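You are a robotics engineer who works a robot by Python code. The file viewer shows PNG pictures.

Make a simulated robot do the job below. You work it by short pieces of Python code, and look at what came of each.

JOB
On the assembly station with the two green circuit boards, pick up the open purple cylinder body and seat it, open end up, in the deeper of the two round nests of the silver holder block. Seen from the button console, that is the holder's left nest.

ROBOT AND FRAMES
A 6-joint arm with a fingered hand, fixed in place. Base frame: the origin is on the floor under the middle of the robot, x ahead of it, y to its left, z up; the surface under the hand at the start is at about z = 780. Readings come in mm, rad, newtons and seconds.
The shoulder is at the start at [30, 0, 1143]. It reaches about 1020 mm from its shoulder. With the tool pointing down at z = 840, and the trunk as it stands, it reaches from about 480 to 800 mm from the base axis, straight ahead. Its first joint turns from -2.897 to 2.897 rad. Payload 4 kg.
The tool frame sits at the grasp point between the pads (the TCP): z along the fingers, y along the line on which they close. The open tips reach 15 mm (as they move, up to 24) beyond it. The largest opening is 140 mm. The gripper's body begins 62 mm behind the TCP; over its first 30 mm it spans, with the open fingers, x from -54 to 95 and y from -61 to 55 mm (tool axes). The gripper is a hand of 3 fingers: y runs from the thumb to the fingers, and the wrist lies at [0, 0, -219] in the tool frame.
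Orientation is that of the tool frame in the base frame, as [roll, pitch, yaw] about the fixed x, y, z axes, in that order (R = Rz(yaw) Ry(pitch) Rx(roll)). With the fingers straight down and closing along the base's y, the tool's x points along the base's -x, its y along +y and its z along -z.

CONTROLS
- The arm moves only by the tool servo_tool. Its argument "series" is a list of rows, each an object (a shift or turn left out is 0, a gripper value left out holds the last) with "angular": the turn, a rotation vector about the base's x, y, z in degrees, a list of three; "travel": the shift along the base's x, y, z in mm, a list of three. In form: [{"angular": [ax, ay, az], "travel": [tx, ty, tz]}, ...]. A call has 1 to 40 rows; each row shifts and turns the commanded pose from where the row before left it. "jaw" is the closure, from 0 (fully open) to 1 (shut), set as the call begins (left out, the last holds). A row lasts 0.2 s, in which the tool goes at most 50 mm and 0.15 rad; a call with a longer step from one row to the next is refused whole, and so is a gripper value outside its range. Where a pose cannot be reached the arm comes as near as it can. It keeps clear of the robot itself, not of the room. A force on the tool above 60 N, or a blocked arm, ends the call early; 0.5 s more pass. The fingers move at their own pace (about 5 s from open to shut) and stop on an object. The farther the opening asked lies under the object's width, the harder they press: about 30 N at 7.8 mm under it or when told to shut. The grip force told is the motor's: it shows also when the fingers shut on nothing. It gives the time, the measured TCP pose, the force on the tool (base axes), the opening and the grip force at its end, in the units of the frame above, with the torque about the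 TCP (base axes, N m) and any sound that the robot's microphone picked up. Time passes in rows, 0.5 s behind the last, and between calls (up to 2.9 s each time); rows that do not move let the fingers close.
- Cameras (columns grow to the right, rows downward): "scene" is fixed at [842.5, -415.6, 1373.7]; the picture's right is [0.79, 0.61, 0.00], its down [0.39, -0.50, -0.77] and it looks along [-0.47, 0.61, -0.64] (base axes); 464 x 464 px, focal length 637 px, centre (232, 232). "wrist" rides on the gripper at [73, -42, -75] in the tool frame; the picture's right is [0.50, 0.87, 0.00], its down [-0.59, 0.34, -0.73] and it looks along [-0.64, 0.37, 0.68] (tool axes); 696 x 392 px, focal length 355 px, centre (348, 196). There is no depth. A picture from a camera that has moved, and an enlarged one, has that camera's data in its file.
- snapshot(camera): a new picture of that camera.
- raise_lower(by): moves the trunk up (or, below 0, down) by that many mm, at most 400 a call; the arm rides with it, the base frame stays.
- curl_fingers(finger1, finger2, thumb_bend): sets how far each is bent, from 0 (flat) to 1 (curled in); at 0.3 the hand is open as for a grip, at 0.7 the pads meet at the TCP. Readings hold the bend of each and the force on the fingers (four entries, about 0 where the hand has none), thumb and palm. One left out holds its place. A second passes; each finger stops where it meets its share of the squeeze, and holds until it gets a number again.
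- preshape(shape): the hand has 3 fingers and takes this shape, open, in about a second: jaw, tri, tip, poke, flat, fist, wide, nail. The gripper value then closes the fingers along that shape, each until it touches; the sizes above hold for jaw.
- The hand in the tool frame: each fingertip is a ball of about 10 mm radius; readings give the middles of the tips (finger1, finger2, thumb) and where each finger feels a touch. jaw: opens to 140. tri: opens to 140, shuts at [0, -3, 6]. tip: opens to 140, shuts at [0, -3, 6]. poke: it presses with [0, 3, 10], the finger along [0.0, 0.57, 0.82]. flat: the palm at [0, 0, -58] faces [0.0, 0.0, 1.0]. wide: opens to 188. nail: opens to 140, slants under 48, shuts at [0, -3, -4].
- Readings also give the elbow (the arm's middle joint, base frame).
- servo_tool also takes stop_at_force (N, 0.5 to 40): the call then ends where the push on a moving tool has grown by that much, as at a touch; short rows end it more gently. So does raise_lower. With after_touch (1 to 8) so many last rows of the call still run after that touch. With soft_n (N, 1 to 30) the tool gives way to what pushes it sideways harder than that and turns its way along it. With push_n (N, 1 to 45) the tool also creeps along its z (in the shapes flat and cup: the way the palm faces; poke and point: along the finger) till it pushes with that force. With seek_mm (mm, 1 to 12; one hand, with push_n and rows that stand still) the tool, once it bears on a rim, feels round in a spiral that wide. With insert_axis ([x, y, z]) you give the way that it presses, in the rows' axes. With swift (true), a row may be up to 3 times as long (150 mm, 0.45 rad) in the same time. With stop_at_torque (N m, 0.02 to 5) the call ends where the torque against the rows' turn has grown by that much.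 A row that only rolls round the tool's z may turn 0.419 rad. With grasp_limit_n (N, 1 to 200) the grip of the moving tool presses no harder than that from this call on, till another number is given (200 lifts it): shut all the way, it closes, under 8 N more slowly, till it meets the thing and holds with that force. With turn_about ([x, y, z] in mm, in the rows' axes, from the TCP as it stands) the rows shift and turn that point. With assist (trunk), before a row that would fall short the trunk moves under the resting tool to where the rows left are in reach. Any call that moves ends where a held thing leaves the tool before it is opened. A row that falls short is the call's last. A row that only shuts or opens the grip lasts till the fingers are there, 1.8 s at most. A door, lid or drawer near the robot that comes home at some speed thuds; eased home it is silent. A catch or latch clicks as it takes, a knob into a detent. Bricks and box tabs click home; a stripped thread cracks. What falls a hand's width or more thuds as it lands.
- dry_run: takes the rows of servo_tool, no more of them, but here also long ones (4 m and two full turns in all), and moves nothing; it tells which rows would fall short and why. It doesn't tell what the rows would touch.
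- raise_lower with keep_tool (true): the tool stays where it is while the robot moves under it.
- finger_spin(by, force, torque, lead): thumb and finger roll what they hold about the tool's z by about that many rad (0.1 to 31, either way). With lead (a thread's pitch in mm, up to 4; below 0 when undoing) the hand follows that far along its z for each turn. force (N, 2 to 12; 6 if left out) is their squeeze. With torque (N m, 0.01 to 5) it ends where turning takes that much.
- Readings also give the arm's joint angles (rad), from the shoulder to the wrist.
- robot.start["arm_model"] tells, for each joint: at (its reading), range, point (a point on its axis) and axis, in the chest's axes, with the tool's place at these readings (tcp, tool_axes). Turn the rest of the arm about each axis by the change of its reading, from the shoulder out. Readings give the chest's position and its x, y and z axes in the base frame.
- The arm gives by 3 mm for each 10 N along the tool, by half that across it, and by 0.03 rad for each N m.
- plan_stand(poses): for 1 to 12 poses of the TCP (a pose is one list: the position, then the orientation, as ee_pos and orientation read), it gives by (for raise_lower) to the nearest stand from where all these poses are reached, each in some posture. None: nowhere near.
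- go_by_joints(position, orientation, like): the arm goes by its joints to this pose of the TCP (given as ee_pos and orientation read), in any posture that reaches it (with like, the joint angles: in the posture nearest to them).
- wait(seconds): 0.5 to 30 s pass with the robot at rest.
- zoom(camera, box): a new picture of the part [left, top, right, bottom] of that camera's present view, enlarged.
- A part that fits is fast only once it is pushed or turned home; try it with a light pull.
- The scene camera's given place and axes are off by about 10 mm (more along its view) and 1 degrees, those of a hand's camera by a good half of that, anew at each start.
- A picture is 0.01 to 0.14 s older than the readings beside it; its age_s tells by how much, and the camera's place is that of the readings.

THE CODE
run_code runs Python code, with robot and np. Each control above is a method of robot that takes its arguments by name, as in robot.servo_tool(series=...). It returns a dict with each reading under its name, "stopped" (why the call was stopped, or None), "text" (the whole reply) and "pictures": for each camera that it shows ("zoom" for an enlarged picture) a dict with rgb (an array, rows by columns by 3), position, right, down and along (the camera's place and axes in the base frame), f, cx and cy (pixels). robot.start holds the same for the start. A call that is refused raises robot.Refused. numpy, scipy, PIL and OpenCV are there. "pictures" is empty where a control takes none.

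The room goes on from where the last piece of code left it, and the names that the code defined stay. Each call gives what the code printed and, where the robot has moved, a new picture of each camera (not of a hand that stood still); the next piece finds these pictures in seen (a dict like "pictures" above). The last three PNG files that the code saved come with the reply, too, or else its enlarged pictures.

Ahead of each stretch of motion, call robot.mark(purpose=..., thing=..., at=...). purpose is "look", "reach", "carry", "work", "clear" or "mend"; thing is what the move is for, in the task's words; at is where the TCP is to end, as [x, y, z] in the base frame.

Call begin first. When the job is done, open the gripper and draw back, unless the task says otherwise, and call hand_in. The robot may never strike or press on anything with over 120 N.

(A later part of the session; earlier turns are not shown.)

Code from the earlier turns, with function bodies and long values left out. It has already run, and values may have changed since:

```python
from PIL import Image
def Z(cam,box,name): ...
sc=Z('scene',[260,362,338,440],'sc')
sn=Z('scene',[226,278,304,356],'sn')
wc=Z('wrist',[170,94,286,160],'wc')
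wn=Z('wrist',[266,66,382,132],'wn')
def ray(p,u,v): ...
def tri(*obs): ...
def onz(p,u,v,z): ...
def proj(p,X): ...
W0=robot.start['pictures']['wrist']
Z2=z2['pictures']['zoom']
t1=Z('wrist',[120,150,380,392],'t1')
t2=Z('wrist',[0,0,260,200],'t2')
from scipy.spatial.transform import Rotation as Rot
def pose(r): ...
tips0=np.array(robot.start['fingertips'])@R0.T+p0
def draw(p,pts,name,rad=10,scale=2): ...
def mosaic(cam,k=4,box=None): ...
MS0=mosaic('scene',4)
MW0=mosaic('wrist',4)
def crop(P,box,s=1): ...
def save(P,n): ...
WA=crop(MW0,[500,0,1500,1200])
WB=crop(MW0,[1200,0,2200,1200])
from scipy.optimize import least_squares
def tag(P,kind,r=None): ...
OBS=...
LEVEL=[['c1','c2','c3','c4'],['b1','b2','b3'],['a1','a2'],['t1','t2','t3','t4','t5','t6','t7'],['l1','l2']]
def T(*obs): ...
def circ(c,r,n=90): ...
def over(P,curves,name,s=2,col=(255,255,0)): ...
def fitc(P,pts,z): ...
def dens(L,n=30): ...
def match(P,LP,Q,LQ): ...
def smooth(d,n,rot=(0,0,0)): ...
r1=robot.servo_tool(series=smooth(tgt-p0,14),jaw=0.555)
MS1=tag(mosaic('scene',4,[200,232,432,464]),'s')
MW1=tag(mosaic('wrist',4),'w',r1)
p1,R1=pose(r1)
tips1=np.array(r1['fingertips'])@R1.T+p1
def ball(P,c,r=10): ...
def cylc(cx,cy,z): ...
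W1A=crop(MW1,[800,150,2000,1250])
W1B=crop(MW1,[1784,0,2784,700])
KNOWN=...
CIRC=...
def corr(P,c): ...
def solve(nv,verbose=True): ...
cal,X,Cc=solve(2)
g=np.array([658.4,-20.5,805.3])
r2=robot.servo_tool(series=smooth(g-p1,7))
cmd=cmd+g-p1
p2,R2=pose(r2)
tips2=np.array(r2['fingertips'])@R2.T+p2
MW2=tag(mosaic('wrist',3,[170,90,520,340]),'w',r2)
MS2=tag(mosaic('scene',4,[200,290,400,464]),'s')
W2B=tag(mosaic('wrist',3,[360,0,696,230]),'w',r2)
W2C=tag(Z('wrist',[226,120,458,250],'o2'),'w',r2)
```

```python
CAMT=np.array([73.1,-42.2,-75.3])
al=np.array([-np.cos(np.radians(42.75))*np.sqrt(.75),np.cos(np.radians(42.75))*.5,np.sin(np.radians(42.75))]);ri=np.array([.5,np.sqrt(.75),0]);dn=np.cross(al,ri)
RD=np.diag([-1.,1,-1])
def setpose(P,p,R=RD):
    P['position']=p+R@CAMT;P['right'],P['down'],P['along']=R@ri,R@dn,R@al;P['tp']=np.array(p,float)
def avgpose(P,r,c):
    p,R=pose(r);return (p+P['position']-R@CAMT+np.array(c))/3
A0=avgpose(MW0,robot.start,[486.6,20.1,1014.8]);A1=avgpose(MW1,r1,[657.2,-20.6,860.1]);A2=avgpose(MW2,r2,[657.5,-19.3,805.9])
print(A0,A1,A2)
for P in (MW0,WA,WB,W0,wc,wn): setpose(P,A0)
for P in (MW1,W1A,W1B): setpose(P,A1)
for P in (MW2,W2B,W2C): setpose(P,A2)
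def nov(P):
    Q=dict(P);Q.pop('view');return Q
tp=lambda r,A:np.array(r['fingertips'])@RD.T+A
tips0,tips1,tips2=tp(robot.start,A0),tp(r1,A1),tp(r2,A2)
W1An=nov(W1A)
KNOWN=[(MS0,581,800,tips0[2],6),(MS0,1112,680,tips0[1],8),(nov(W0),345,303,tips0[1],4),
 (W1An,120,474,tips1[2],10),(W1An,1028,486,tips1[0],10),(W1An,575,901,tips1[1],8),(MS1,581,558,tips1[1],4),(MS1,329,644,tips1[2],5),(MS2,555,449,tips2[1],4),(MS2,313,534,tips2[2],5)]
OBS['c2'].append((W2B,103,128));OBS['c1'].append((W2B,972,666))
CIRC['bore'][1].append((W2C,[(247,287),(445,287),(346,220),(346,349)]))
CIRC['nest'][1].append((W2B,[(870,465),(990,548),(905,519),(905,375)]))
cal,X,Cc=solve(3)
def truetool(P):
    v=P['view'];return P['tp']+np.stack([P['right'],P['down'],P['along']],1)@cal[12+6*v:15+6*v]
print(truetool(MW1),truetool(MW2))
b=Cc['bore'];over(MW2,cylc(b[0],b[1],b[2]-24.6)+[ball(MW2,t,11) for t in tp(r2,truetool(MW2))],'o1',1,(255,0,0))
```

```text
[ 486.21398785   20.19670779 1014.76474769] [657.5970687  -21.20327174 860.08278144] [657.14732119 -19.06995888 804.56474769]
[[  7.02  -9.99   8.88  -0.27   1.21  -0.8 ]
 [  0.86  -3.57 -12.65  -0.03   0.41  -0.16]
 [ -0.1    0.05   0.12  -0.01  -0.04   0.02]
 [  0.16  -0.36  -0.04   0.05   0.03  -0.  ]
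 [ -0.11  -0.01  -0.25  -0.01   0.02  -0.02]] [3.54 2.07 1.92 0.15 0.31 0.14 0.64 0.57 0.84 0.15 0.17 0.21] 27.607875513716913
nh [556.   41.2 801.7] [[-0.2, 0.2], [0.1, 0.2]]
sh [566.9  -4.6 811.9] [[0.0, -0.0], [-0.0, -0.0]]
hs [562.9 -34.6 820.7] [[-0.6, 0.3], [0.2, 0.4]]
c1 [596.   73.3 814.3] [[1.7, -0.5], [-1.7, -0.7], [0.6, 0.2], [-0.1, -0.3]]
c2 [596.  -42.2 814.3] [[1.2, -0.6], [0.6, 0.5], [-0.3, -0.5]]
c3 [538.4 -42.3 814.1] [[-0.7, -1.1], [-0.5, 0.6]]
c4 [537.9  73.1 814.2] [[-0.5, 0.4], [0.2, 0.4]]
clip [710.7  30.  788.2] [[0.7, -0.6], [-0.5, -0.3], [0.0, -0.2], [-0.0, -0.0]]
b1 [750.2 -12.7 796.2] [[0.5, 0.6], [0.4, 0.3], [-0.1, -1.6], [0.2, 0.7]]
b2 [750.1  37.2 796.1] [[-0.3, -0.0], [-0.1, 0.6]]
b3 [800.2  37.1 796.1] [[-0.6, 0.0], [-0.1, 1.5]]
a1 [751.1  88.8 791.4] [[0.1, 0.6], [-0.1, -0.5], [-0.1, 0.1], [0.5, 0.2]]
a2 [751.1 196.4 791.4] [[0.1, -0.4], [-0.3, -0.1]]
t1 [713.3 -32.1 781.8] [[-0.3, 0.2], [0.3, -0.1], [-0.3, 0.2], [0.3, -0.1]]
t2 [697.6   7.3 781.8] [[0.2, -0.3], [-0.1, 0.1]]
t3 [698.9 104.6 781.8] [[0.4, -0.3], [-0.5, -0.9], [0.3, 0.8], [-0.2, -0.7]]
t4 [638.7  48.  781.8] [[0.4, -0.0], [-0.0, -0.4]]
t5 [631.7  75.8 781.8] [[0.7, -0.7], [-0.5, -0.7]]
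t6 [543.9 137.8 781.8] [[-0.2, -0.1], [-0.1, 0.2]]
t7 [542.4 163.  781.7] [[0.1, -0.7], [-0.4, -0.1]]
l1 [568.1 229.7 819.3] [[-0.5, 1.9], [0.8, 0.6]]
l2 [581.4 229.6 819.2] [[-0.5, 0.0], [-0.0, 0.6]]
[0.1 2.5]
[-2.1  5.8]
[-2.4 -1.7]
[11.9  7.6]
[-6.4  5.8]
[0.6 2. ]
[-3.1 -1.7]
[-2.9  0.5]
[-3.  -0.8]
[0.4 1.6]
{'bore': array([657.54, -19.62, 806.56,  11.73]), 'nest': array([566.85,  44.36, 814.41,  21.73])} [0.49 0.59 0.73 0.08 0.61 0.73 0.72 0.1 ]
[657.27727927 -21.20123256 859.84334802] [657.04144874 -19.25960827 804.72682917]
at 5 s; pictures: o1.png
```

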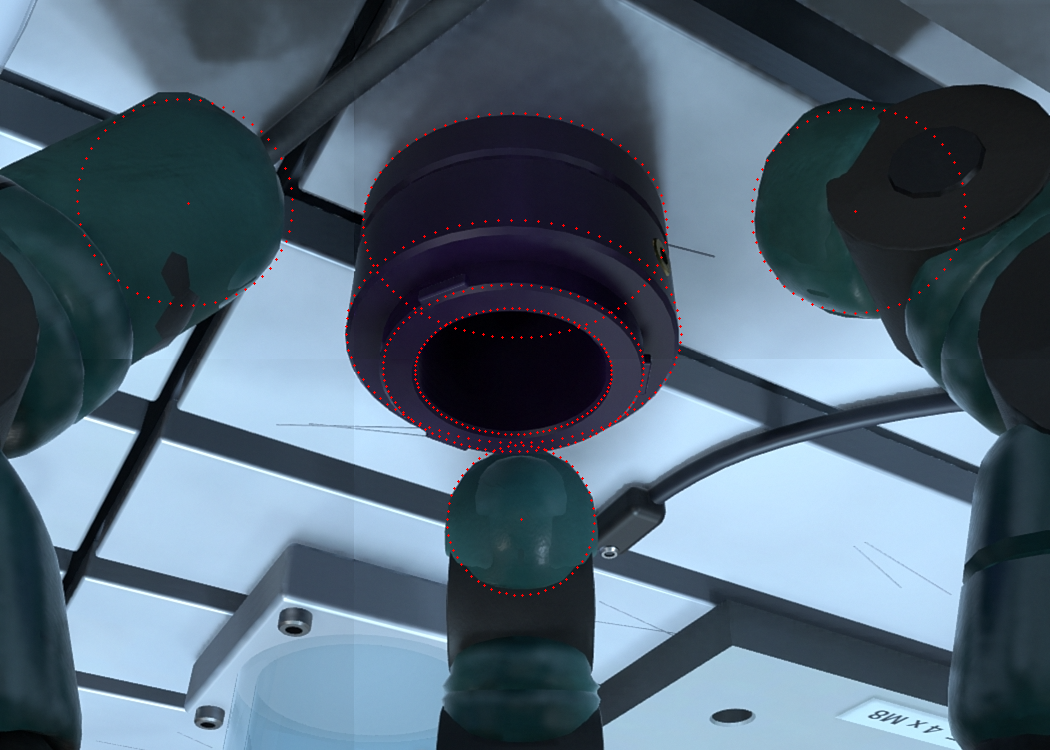

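```python
robot.mark(purpose='reach',thing='purple cylinder body',at=[657.1,-19.2,804.7])
r3=robot.servo_tool(series=[{}]*5,jaw=1.0,grasp_limit_n=12)
print(r3['text'])
W3=tag(Z('wrist',[226,120,458,250],'o2'),'w',r3)
print(W3['position']-RD@CAMT)
A2t=truetool(MW2);setpose(W3,A2t)
over(W3,cylc(b[0],b[1],b[2]-24.6),'o2',2,(255,0,0))
```

```text
clock: 7.5
ee_pos: [656.9, -19.3, 804.3]
orientation: [3.14, -0.001, -3.142]
force: [0.0, -0.8, -0.3]
mean force: [0.0, -0.17, 0.12]
wrist_torque: [0.01, -0.04, 0.01]
gripper_width: 34.3
grasp_force: 12.3
shape: jaw
bend: [0.6, 0.6, 0.61]
finger forces: [10.8, 10.6, 0.1, 0.1, 11.6, 0.0]
fingertips: [[23.2, 15.0, 5.5], [-25.1, 14.9, 5.3], [-0.3, -25.5, 4.5]]
touch: [[16.9, 11.4, 4.8], [-17.6, 11.0, 4.5], [-1.1, -17.9, 4.6]]
joint angles: [0.031, 1.138, 0.0, 2.513, 0.0, 1.571, -1.6]
elbow: [360.7, -8.9, 1298.0]
joints allow a turn about the tool's z of: [4.538, -1.396]
trunk travel left (down, up): [-143.0, 447.0]
chest position: [0.7, 0.6, 1142.9]
chest axes: [[1.0, 0.0, -0.0004], [0.0, 1.0, -0.0001], [0.0004, 0.0001, 1.0]]
[657.1 -18.9 803.6]
at 8 s; pictures: scene, wrist, o2.png
```

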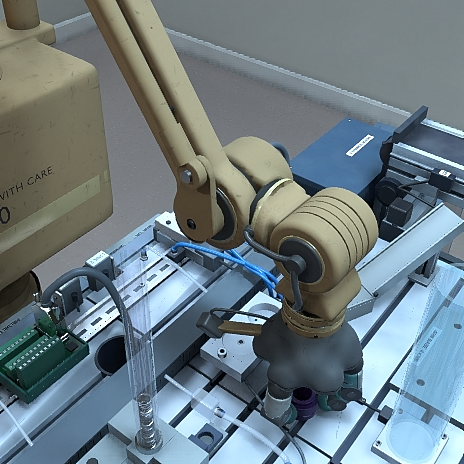

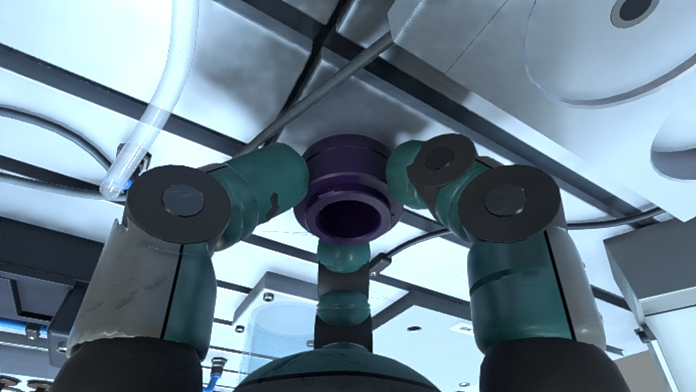

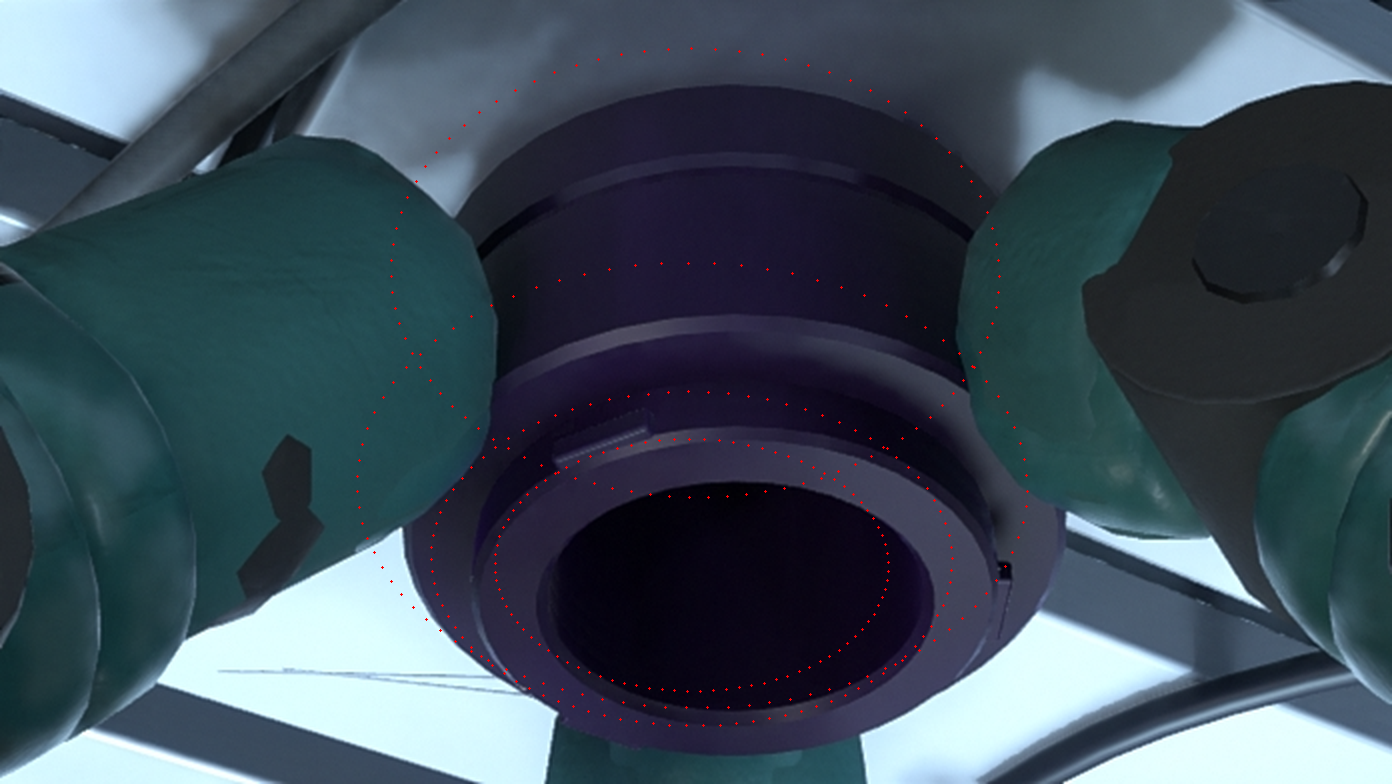

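```python
def fitr(P,pts,r,x0):
    Q=corr(P,cal)
    s=least_squares(lambda q:[np.linalg.norm(onz(Q,u,v,q[2])[:2]-q[:2])-r for u,v in pts],x0);return s.x
bb=fitr(W3,[(268.5,301),(467,301),(368,233.5),(368,363)],b[3],b[:3])
bb0=fitr(W2C,[(247,287),(445,287),(346,220),(346,349)],b[3],b[:3])
print(bb0,bb,bb-A2t)
off=(b[:3]+bb-bb0-A2t);print(off)
nest=Cc['nest'][:3]
hov=np.array([nest[0]-off[0],nest[1]-off[1],849.])
def bez(Pts,n):
    t=np.linspace(0,1,n+1);s=(3*t**2-2*t**3)[:,None];a,b_,c,d=[np.array(p,float) for p in Pts]
    C=(1-s)**3*a+3*s*(1-s)**2*b_+3*s*s*(1-s)*c+s**3*d
    return C,[{'travel':v.tolist()} for v in np.diff(C,axis=0)]
C,rows=bez([A2t,A2t+[0,0,85],hov+[15,-10,35],hov],13)
print(C.round(0))
assert np.abs(off[:2]).max()<4
robot.mark(purpose='carry',thing='purple cylinder body',at=[hov[0],hov[1],830])
r4=robot.servo_tool(series=rows)
cmd=cmd+hov-A2t
print(r4['text'],hov,cmd)
```

```text
[657.93895524 -19.33964676 806.18528365] [656.70213198 -17.17724323 808.23345884] [-0.33931676  2.08236503  3.50662967]
[-0.73539502  1.79823484  3.87960018]
[[657. -19. 805.]
 [657. -19. 809.]
 [656. -19. 820.]
 [653. -17. 834.]
 [647. -12. 849.]
 [638.  -6. 861.]
 [625.   3. 870.]
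 [611.  13. 873.]
 [597.  22. 872.]
 [585.  30. 868.]
 [577.  36. 861.]
 [571.  40. 855.]
 [568.  42. 851.]
 [568.  43. 849.]]
clock: 9.6
ee_pos: [590.8, 25.8, 869.6]
orientation: [3.142, 0.001, -3.142]
force: [-0.6, -0.3, 0.7]
wrist_torque: [0.01, 0.0, -0.01]
gripper_width: 26.0
grasp_force: 0.0
shape: jaw
bend: [0.69, 0.69, 0.63]
finger forces: [0.0, 0.1, 0.0, 0.0, 0.0, 0.0]
fingertips: [[19.6, 11.2, 5.4], [-19.3, 10.9, 5.5], [0.3, -20.8, 5.5]]
joint angles: [-0.047, 0.885, 0.0, 2.58, -0.002, 1.569, -1.524]
elbow: [310.7, 13.1, 1372.5]
joints allow a turn about the tool's z of: [4.538, -1.396]
trunk travel left (down, up): [-143.0, 447.0]
chest position: [0.5, 0.7, 1142.8]
chest axes: [[1.0, 0.0, -0.0002], [0.0, 1.0, -0.0001], [0.0002, 0.0001, 1.0]]
stopped in row 9: the held thing left the tool; the commanded pose is now the measured one [567.58364573  42.55717111 849.        ] [567.64219699  42.91677938 850.07317083]
at 10 s; pictures: scene, wrist
```

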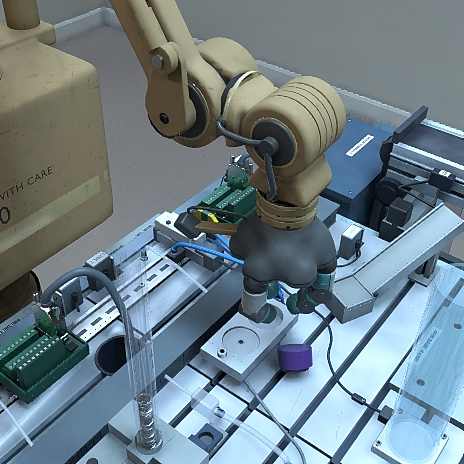

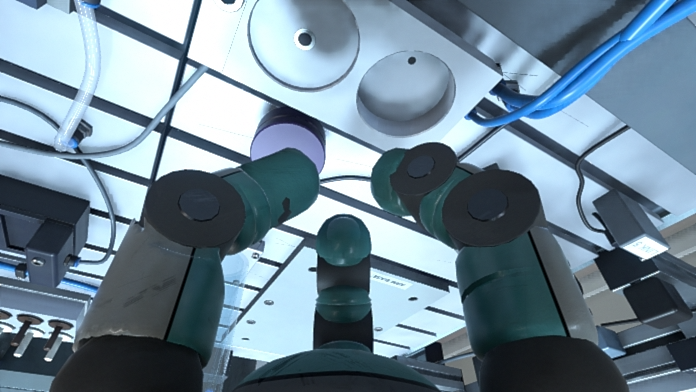

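```python
r5=robot.wait(seconds=1.0);print(r5['text'])
MS4=tag(mosaic('scene',4),'s');MW4=tag(mosaic('wrist',3,[150,0,550,300]),'w',r5)
save(crop(MS4,[700,900,1700,1856]),'o1');save(MW4,'o2')
s4=tag(Z('scene',[256,320,334,398],'o3'),'s')
```

```text
clock: 12.0
ee_pos: [591.1, 25.5, 869.6]
orientation: [3.14, -0.001, -3.142]
force: [0.0, -1.3, 0.0]
mean force: [0.02, -0.09, -0.21]
wrist_torque: [0.02, -0.02, 0.01]
gripper_width: 8.2
grasp_force: 0.1
shape: jaw
bend: [0.63, 0.69, 0.72]
finger forces: [0.0, 0.0, 0.0, 0.0, 0.1, 0.0]
fingertips: [[12.7, 8.3, 8.4], [-11.7, 6.6, 7.3], [-0.1, -8.3, 3.7]]
joint angles: [-0.047, 0.885, 0.0, 2.578, 0.0, 1.571, -1.524]
elbow: [310.7, 13.1, 1372.5]
trunk travel left (down, up): [-143.0, 447.0]
chest position: [0.6, 0.6, 1142.9]
chest axes: [[1.0, 0.0, -0.0003], [0.0, 1.0, -0.0001], [0.0003, 0.0001, 1.0]]
at 13 s; pictures: scene, wrist, o1.png, o2.png, o3.png
```

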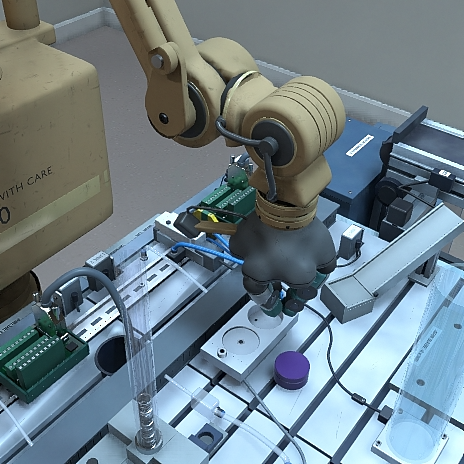

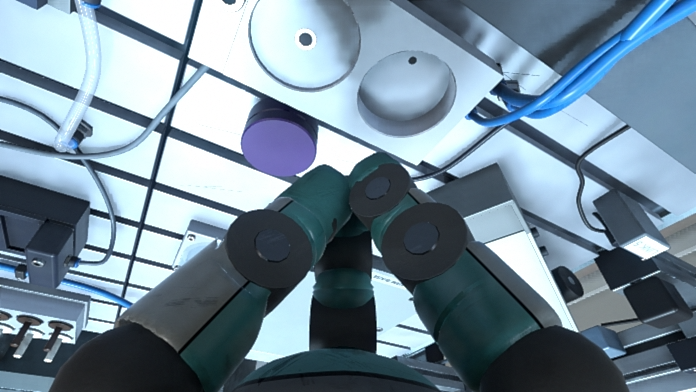

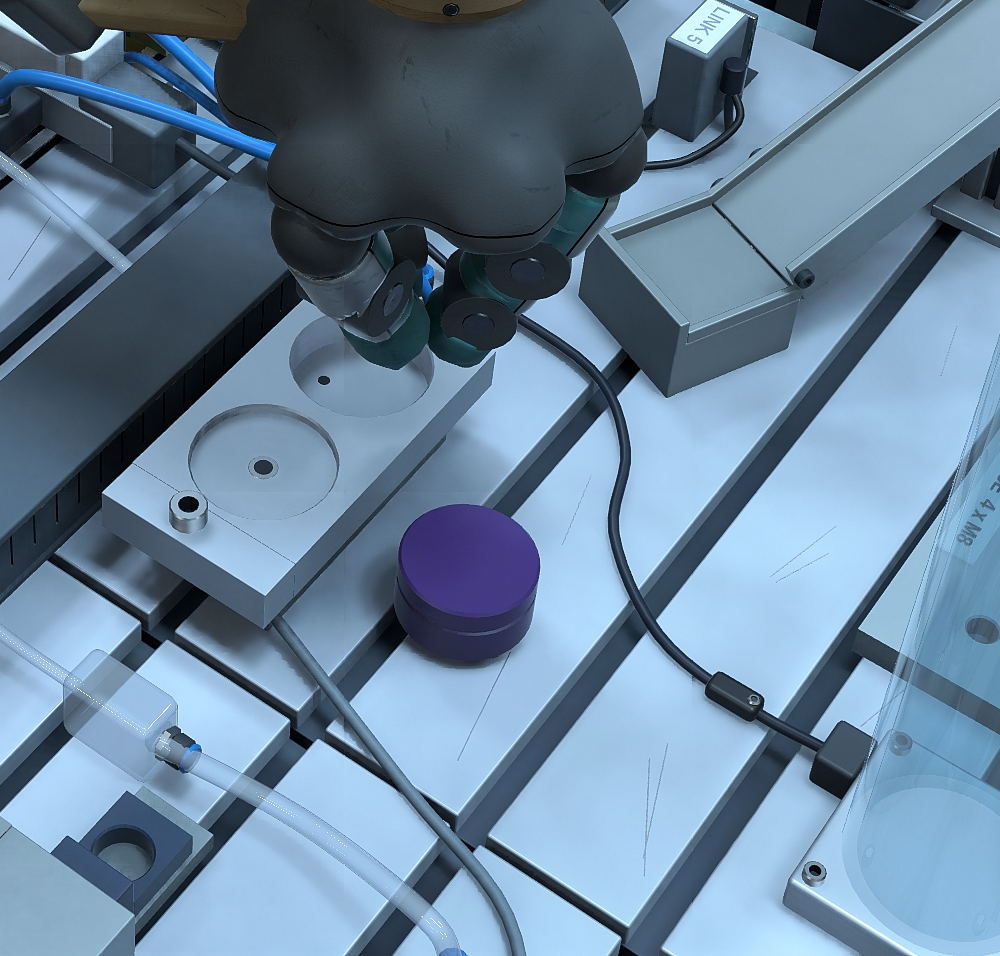

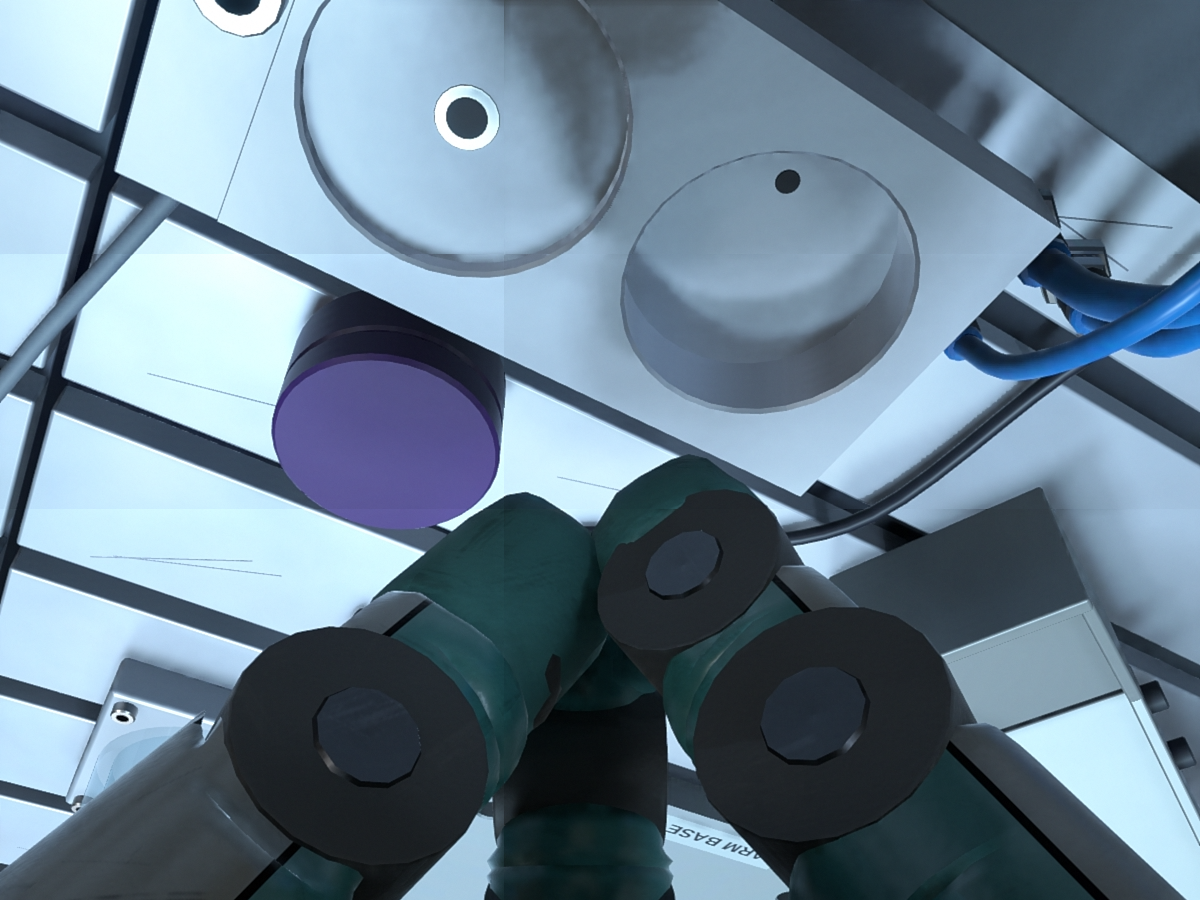

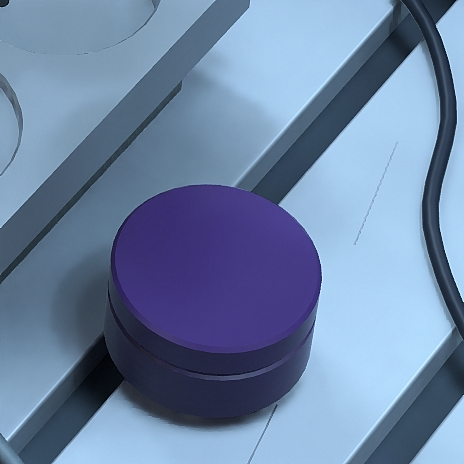

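```python
A4=(np.array(r4['ee_pos'])+r5['ee_pos']+2*(MW4['position']-RD@CAMT))/4;print(A4)
setpose(MW4,A4);MW4['view']=3
for n,uv in dict(nh=(787.5,181),sh=(467,118),c1=(802,496),c2=(116,172),c4=(1060,232),b1=(123,714),t1=(91,556),t2=(282,576),t4=(557,477)).items(): OBS[n].append((MW4,*uv))
CIRC['nest'][1].append((MW4,[(620.5,300),(920,262),(785,151),(755,413)]))
CIRC['flip']=([630,3,806.5,19.5],[(s4,[(113,262),(321,272),(217,185),(217,346)]),(MW4,[(276,430),(496,452),(378,359),(392,528)])])
cal,X,Cc=solve(4,False)
SC=corr(MS0,cal)
print('slot edges',onz(SC,1187,1735,781.8),onz(SC,1155,1720,781.8),onz(SC,1290,1590,781.8),onz(SC,1290,1553,781.8),onz(SC,1027,1633,781.8),onz(SC,998,1620,781.8))
print('box',T((MS0,1297,1122),(WB,380,625)),T((MS0,1382,1232),(WB,220,706)),onz(SC,1370,1296,781.8),onz(SC,1280,1192,781.8),onz(SC,1488,1247,781.8))
print('ramp foot',T((MS0,1413,1106),(WB,442,716)),T((MS0,1487,1184),(WB,315,773)))
print('ramp top',T((MS0,1771,811),(WB,680,1135)),T((MS0,1846,878),(WB,542,1168)))
for z in (950,1000,1020,1040): print(z,proj(SC,[582,-173,z]))
save(crop(MW0,[0,0,1000,900]),'o1')
save(crop(MS4,[400,300,1500,1400]),'o2')
```

```text
[590.725  26.025 869.75 ]
[[  5.07  -9.82   9.2   -0.26   1.38  -0.78]
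 [  1.12  -3.67 -12.83  -0.09   0.33  -0.09]
 [ -0.15   0.1    0.37  -0.    -0.02   0.04]
 [  0.09  -0.36   0.09   0.05   0.02   0.  ]
 [ -0.25   0.04  -0.06   0.01   0.03  -0.02]
 [  0.3   -0.06  -0.72  -0.03  -0.02  -0.03]] [3.28 2.01 1.93 0.15 0.29 0.14 0.63 0.55 0.83 0.15 0.16 0.19] 36.238687118776475
{'bore': array([657.62, -19.63, 806.56,  11.73]), 'nest': array([567.09,  44.5 , 814.4 ,  21.69]), 'flip': array([629.31,   9.07, 806.51,  19.22])} [0.49 0.57 0.72 0.08 0.58 0.69 0.7  0.09 0.52 0.61 0.73 0.13]
slot edges [674.14067758 -47.439792   781.8       ] [664.98029114 -48.90519481 781.8       ] [671.8994363    8.99954785 781.8       ] [665.43612982  19.75339178 781.8       ] [622.45167782 -47.91995413 781.8       ] [613.75016096 -49.45067774 781.8       ]
box (array([590.3, 141.2, 812.6]), [0.7, 0.7]) (array([635.4, 118.2, 812.7]), [1.0, 1.0]) [634.83995605 118.95818403 781.8       ] [589.25694326 140.20882032 781.8       ] [654.03204502 160.87784149 781.8       ]
ramp foot (array([613. , 179.3, 806. ]), [0.4, 0.4]) (array([649.3, 160.1, 808.2]), [0.2, 0.2])
ramp top (array([666. , 300. , 880.5]), [0.3, 0.3]) (array([700.1, 274.8, 883.9]), [1.0, 1.0])
950 [ 560.45479582 1454.48380801]
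1000 [ 543.48338522 1291.80968514]
1020 [ 536.06867358 1220.73829689]
1040 [ 528.25258414 1145.81962788]
at 13 s; pictures: o1.png, o2.png
```

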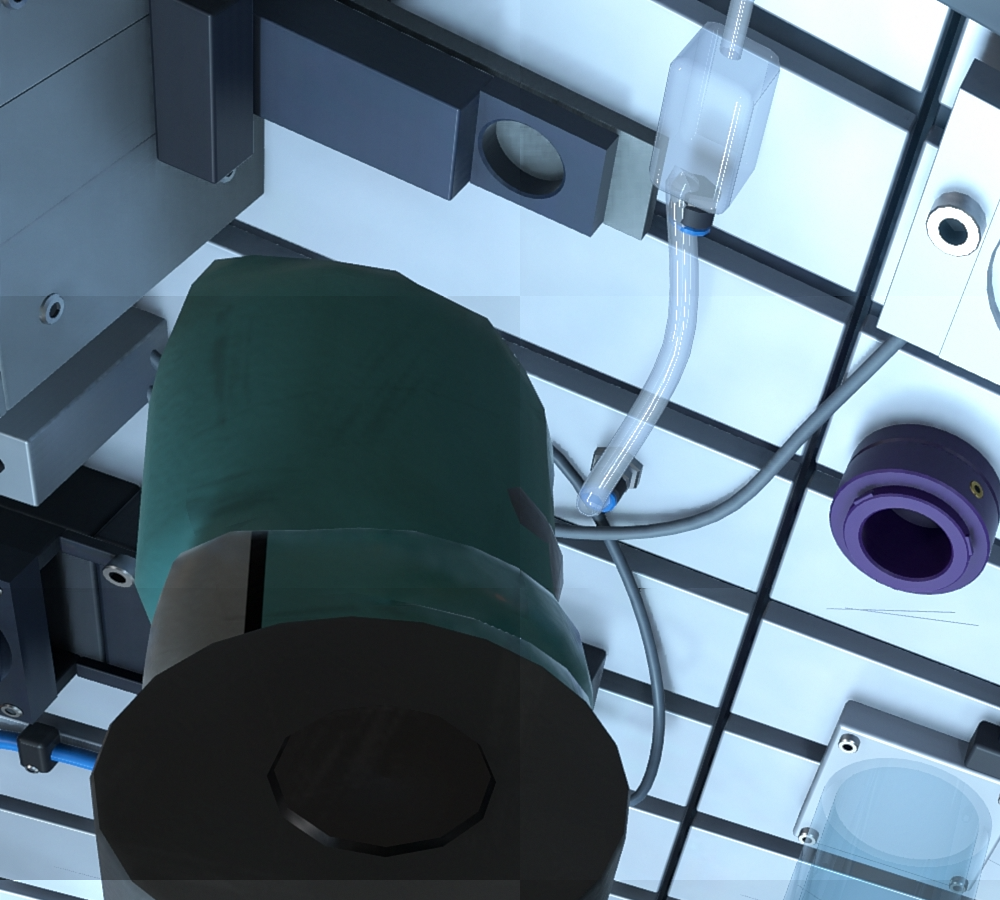

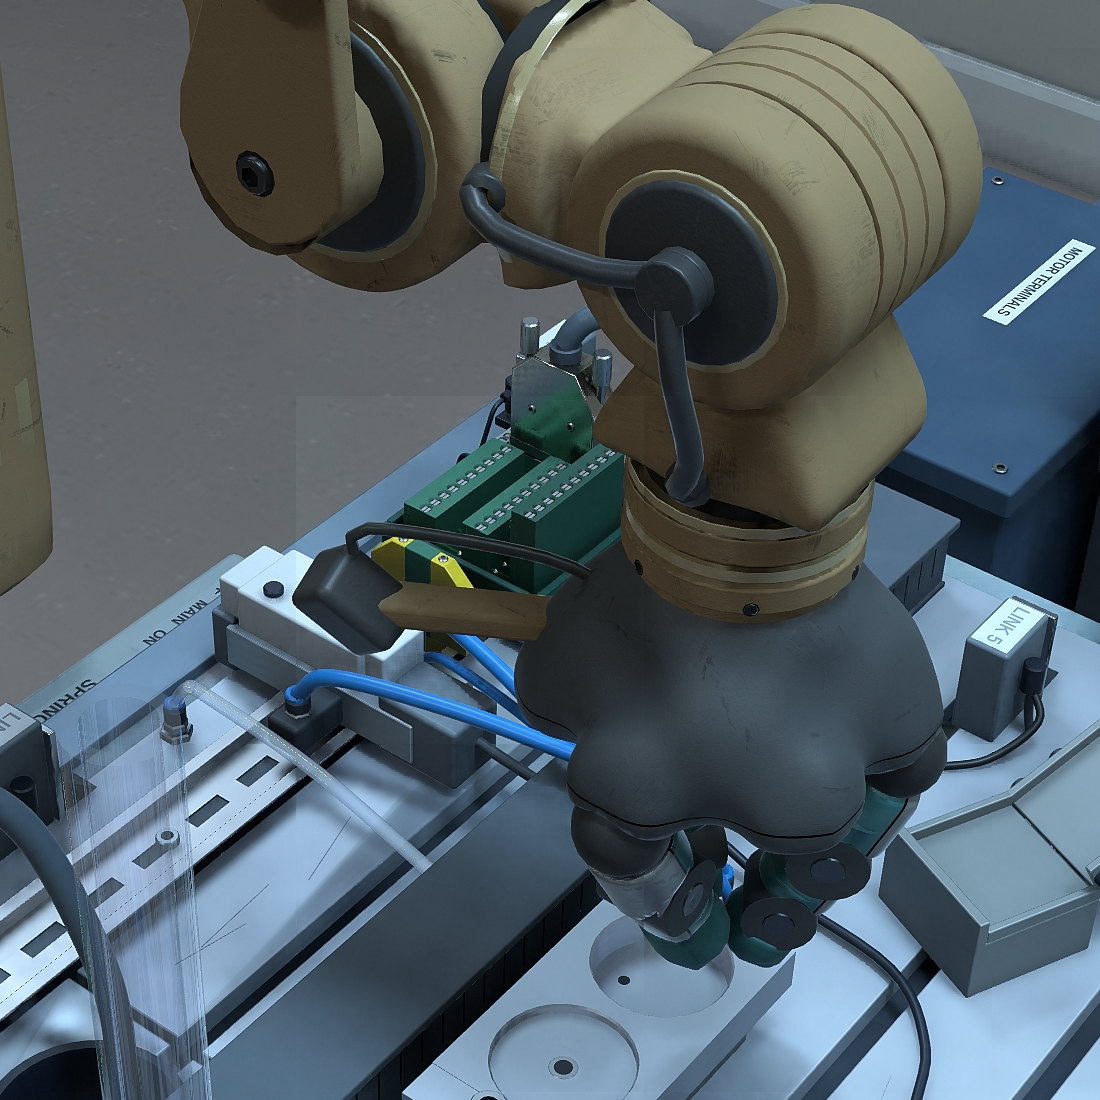

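```python
def circ3(c,ax,r,n=70):
    ax=np.array(ax,float);ax/=np.linalg.norm(ax);a=np.cross(ax,[0.3,0.2,1]);a/=np.linalg.norm(a);b_=np.cross(ax,a);t=np.linspace(0,2*np.pi,n)[:,None]
    return np.array(c,float)+r*(np.cos(t)*a+np.sin(t)*b_)
A4t=truetool(MW4);print(A4t)
w=A4t+[0,0,219];er=np.array([np.cos(.047),np.sin(.047),0]);et=np.array([-er[1],er[0],0])
cs=[circ3(w,et,43),circ3(w-47*et,et,24),circ3(w+35*et,et,43),circ3(w-100*er-25*et,et,45),circ3(w-100*er-62*et,et,5),circ3(w-50*er,er,42),circ(A4t+[0,0,72],58),circ(A4t+[0,0,125],31)]
over(crop(MS4,[400,200,1500,1400]),cs,'o1',1)
# finger joint discs in tool frame from wrist camera
def ontool(P,u,v,n,d):
    Q=dict(P);Q.pop('view',None);Q['kind']='w';setpose(Q,np.zeros(3),np.eye(3));o,dd=ray(corr(Q,cal),u,v);n=np.array(n);return o+dd*(d-o@n)/(dd@n)
n1=[.5,-.866,0];e1=np.array([.866,.5,0])
for nm,pts in dict(open=[(584.5,195),(589,112)],r41=[(549,194),(549,157),(549,234),(481,143),(482,119),(482,173)],r28=[(505,200),(439,159)]).items():
    print(nm,[(round(float(ontool(W0,u,v,n1,11)@e1),1),round(float(ontool(W0,u,v,n1,11)[2]),1)) for u,v in pts])
print('thumb',[ontool(W0,u,v,[1,0,0],12).round(1) for u,v in [(95,195),(126,193),(124,156),(183,201),(272,245)]])
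# 5-dof fit of first grip
def fitpose(P,groups,x0,free=True):
    Q=corr(P,cal)
    def res(x):
        R=Rot.from_rotvec([x[3],x[4],0]).as_matrix();out=[]
        for (r,h),pts in groups:
            c=x[:3]+R[:,2]*h
            for u,v in pts:
                o,d=ray(Q,u,v);p=o+d*((c-o)@R[:,2])/(d@R[:,2]);out.append(np.linalg.norm(p-c)-r)
        return out
    s=least_squares(res,np.r_[x0,0,0]);return s.x[:3].round(2),np.degrees(s.x[3:]).round(1),np.round(s.fun,2)
print(fitpose(W2C,[((11.7,24.7),[(247,287),(445,287),(346,220),(346,349)]),((20,.6),[(345,26),(240,57),(450,58)]),((20,19.6),[(345,137),(178,250),(511,250)])],[657,-19,782]))
print(fitpose(W3,[((11.7,24.7),[(268.5,301),(467,301),(368,233.5),(368,363)]),((20,.6),[(369,42),(228,108),(499,95)]),((20,19.6),[(369,157),(202,268),(533,265)])],[657,-19,782]))
g=lambda a:(255*(a/255.)**0.55).astype(np.uint8)
Image.fromarray(np.vstack([g(W2C['rgb']),g(W3['rgb'])])).resize((1392,1568),Image.LANCZOS).save('o2.png')
```

```text
[590.07993218  26.00341832 870.19391344]
open [(65.2, -31.0), (75.4, -8.4)]
r41 [(59.4, -28.0), (63.0, -17.7), (55.9, -37.6), (50.4, -4.7), (53.0, 4.6), (47.9, -15.3)]
r28 [(50.6, -25.8), (38.4, -4.6)]
thumb [array([ 12. , -64.8, -31.8]), array([ 12. , -60.1, -29.1]), array([ 12. , -64.2, -19.4]), array([ 12. , -49.1, -26.4]), array([ 12. , -26.6, -30.9])]
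(array([658.42, -19.79, 781.43]), array([-1.3, -0.5]), array([-0.08, -0.06,  0.34,  0.08,  0.07, -0.01,  0.04, -0.36,  0.06,  0.01]))
(array([657.87, -16.31, 782.61]), array([0.1, 0.3]), array([-0.02,  0.01,  0.81,  0.15, -0.02,  0.12,  0.19, -0.81,  0.03, -0.05]))
at 13 s; pictures: o1.png, o2.png
```

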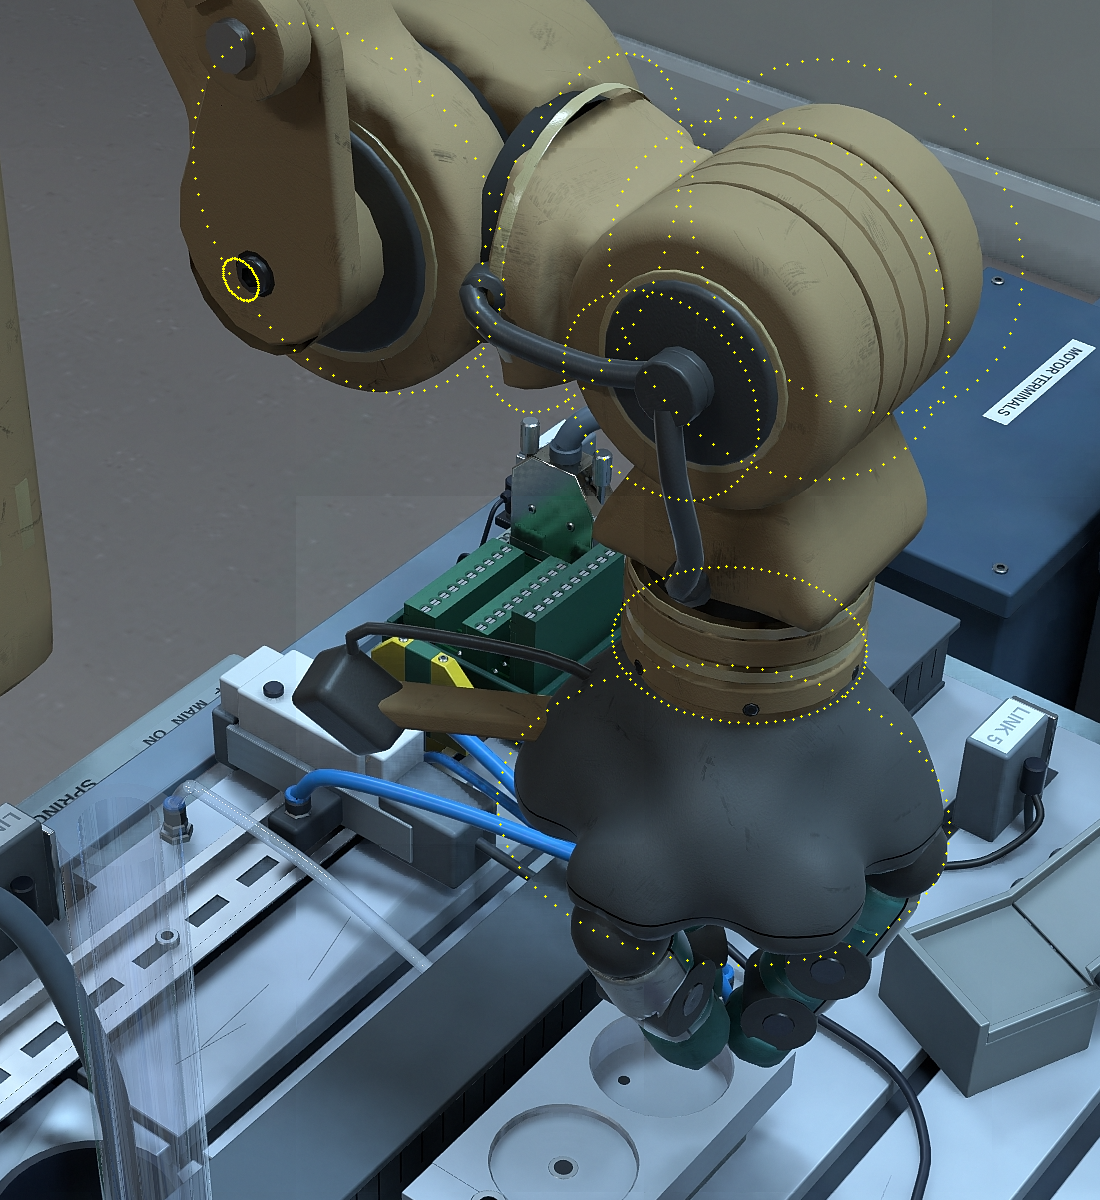

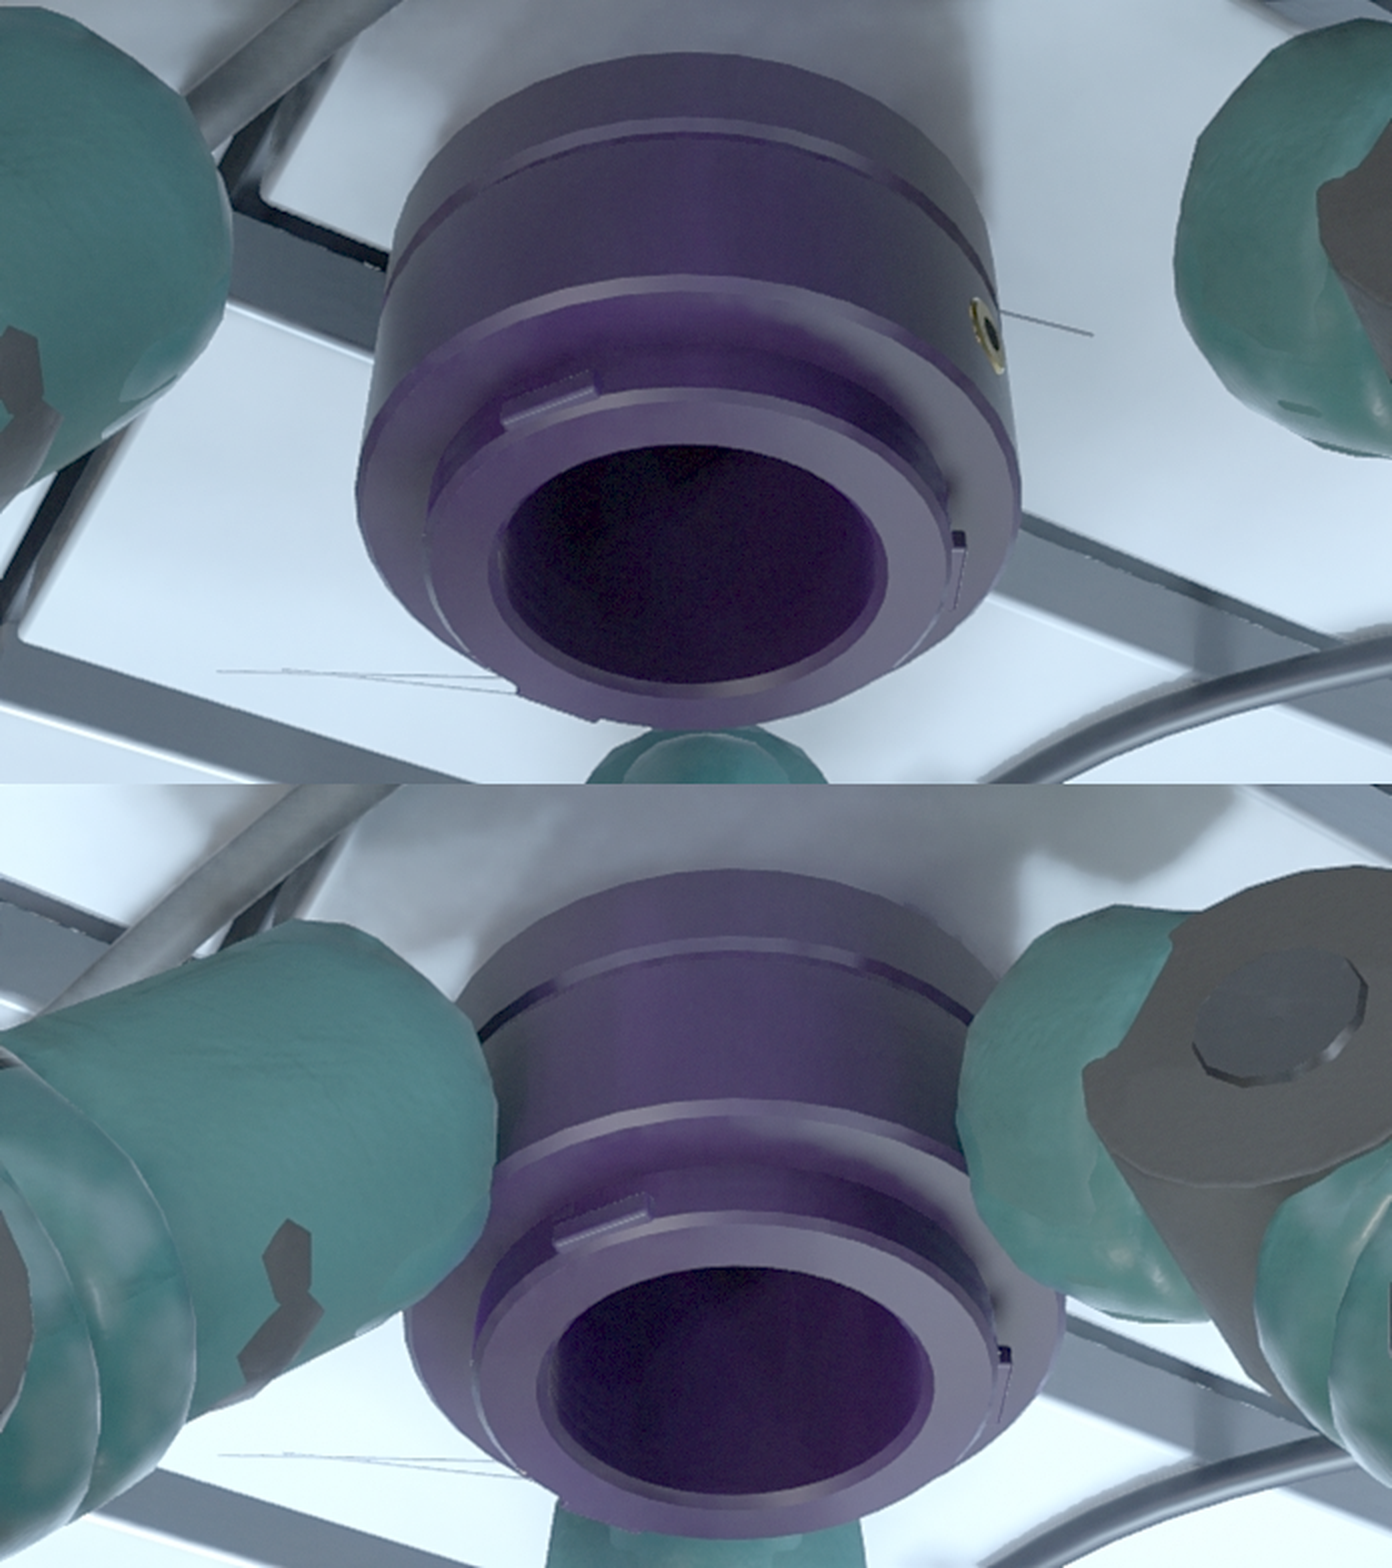

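```python
robot.mark(purpose='mend',thing='purple cylinder body',at=[591,26,870])
r6=robot.curl_fingers(finger1=0.5,finger2=0.5,thumb_bend=1.0)
print(r6['text'])
s6=tag(Z('scene',[215,225,345,355],'o1'),'s')
```

```text
clock: 14.0
ee_pos: [591.1, 25.5, 869.6]
orientation: [3.14, -0.001, -3.142]
force: [0.6, -0.1, 0.0]
mean force: [0.2, -0.02, -0.2]
wrist_torque: [-0.01, -0.02, -0.01]
gripper_width: 20.9
grasp_force: 0.1
shape: fingers
bend: [0.59, 0.6, 0.98]
finger forces: [0.1, 0.1, 0.1, 0.0, 0.0, 0.0]
fingertips: [[19.9, 11.0, 9.4], [-15.1, 9.5, 8.6], [-0.3, 16.1, -20.4]]
joint angles: [-0.047, 0.885, 0.0, 2.578, 0.0, 1.571, -1.524]
elbow: [310.7, 13.1, 1372.5]
trunk travel left (down, up): [-143.0, 447.0]
chest position: [0.6, 0.6, 1142.9]
chest axes: [[1.0, 0.0, -0.0003], [0.0, 1.0, -0.0001], [0.0003, 0.0001, 1.0]]
at 14 s; pictures: scene, wrist, o1.png
```

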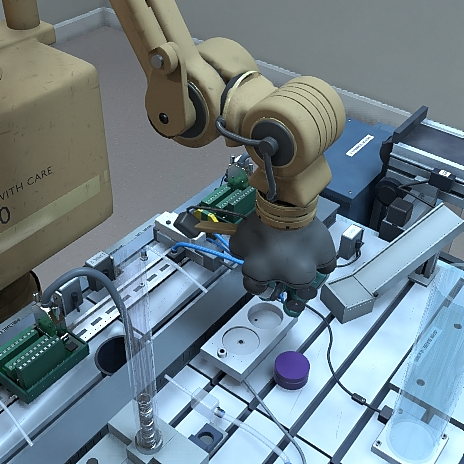

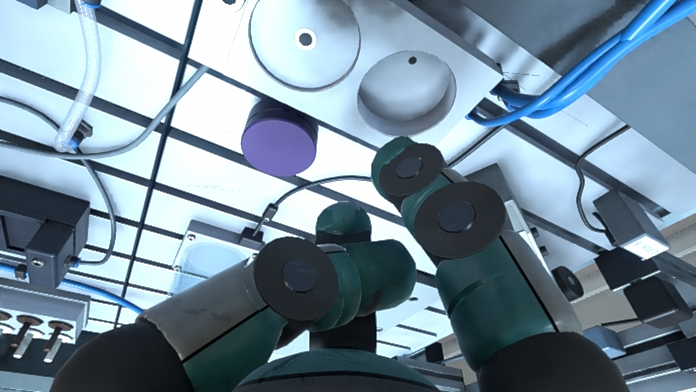

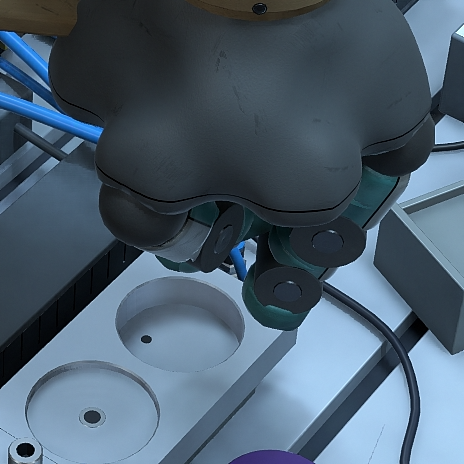

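```python
r7=robot.wait(seconds=0.5)
def brief(r): print({k:r.get(k) for k in ('clock','ee_pos','orientation','force','mean force','gripper_width','grasp_force','bend','finger forces','fingertips','touch','joint angles','stopped','sound') if r.get(k) is not None})
brief(r7)
```

```text
{'clock': 14.5, 'ee_pos': [591.1, 25.5, 869.6], 'orientation': [3.14, -0.001, -3.142], 'force': [1.0, -1.0, 0.5], 'mean force': [0.15, -0.18, -0.18], 'gripper_width': 24.4, 'grasp_force': 0.0, 'bend': [0.56, 0.6, 1.0], 'finger forces': [0.0, 0.1, 0.0, 0.0, 0.0, 0.0], 'fingertips': [[23.5, 14.7, 11.2], [-15.1, 9.5, 8.6], [0.7, 16.0, -20.5]], 'joint angles': [-0.047, 0.885, 0.0, 2.578, 0.0, 1.571, -1.524]}
at 15 s; pictures: scene, wrist
```

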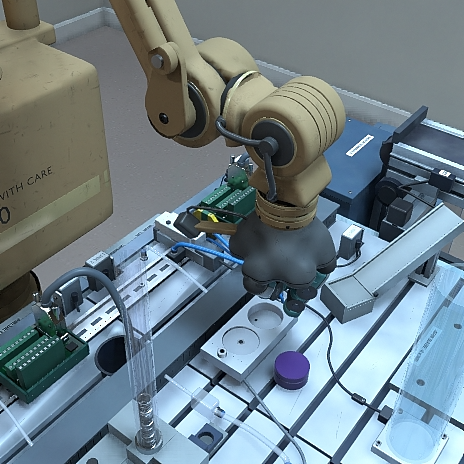

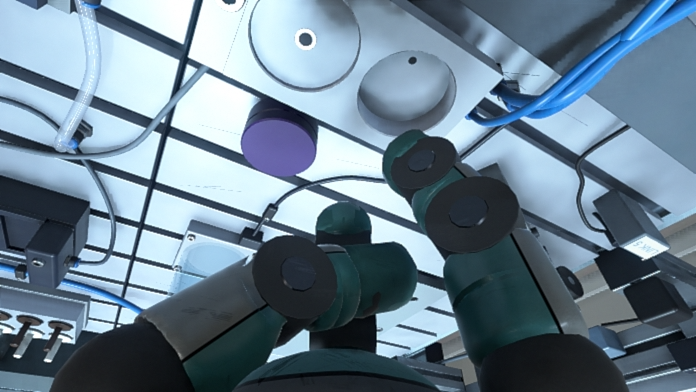

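```python
r7=robot.curl_fingers(finger1=0.48,finger2=0.48)
brief(r7)
```

```text
{'clock': 15.8, 'ee_pos': [591.2, 25.5, 869.6], 'orientation': [3.14, -0.001, -3.142], 'force': [-0.1, -0.6, -0.1], 'mean force': [-0.17, -0.13, -0.12], 'gripper_width': 30.5, 'grasp_force': 0.0, 'bend': [0.52, 0.59, 1.0], 'finger forces': [0.1, 0.1, 0.0, 0.1, 0.0, 0.1], 'fingertips': [[33.5, 18.9, 10.0], [-15.7, 8.6, 8.6], [0.7, 16.0, -20.5]], 'joint angles': [-0.047, 0.885, 0.0, 2.578, 0.0, 1.571, -1.524]}
at 16 s; pictures: scene, wrist
```

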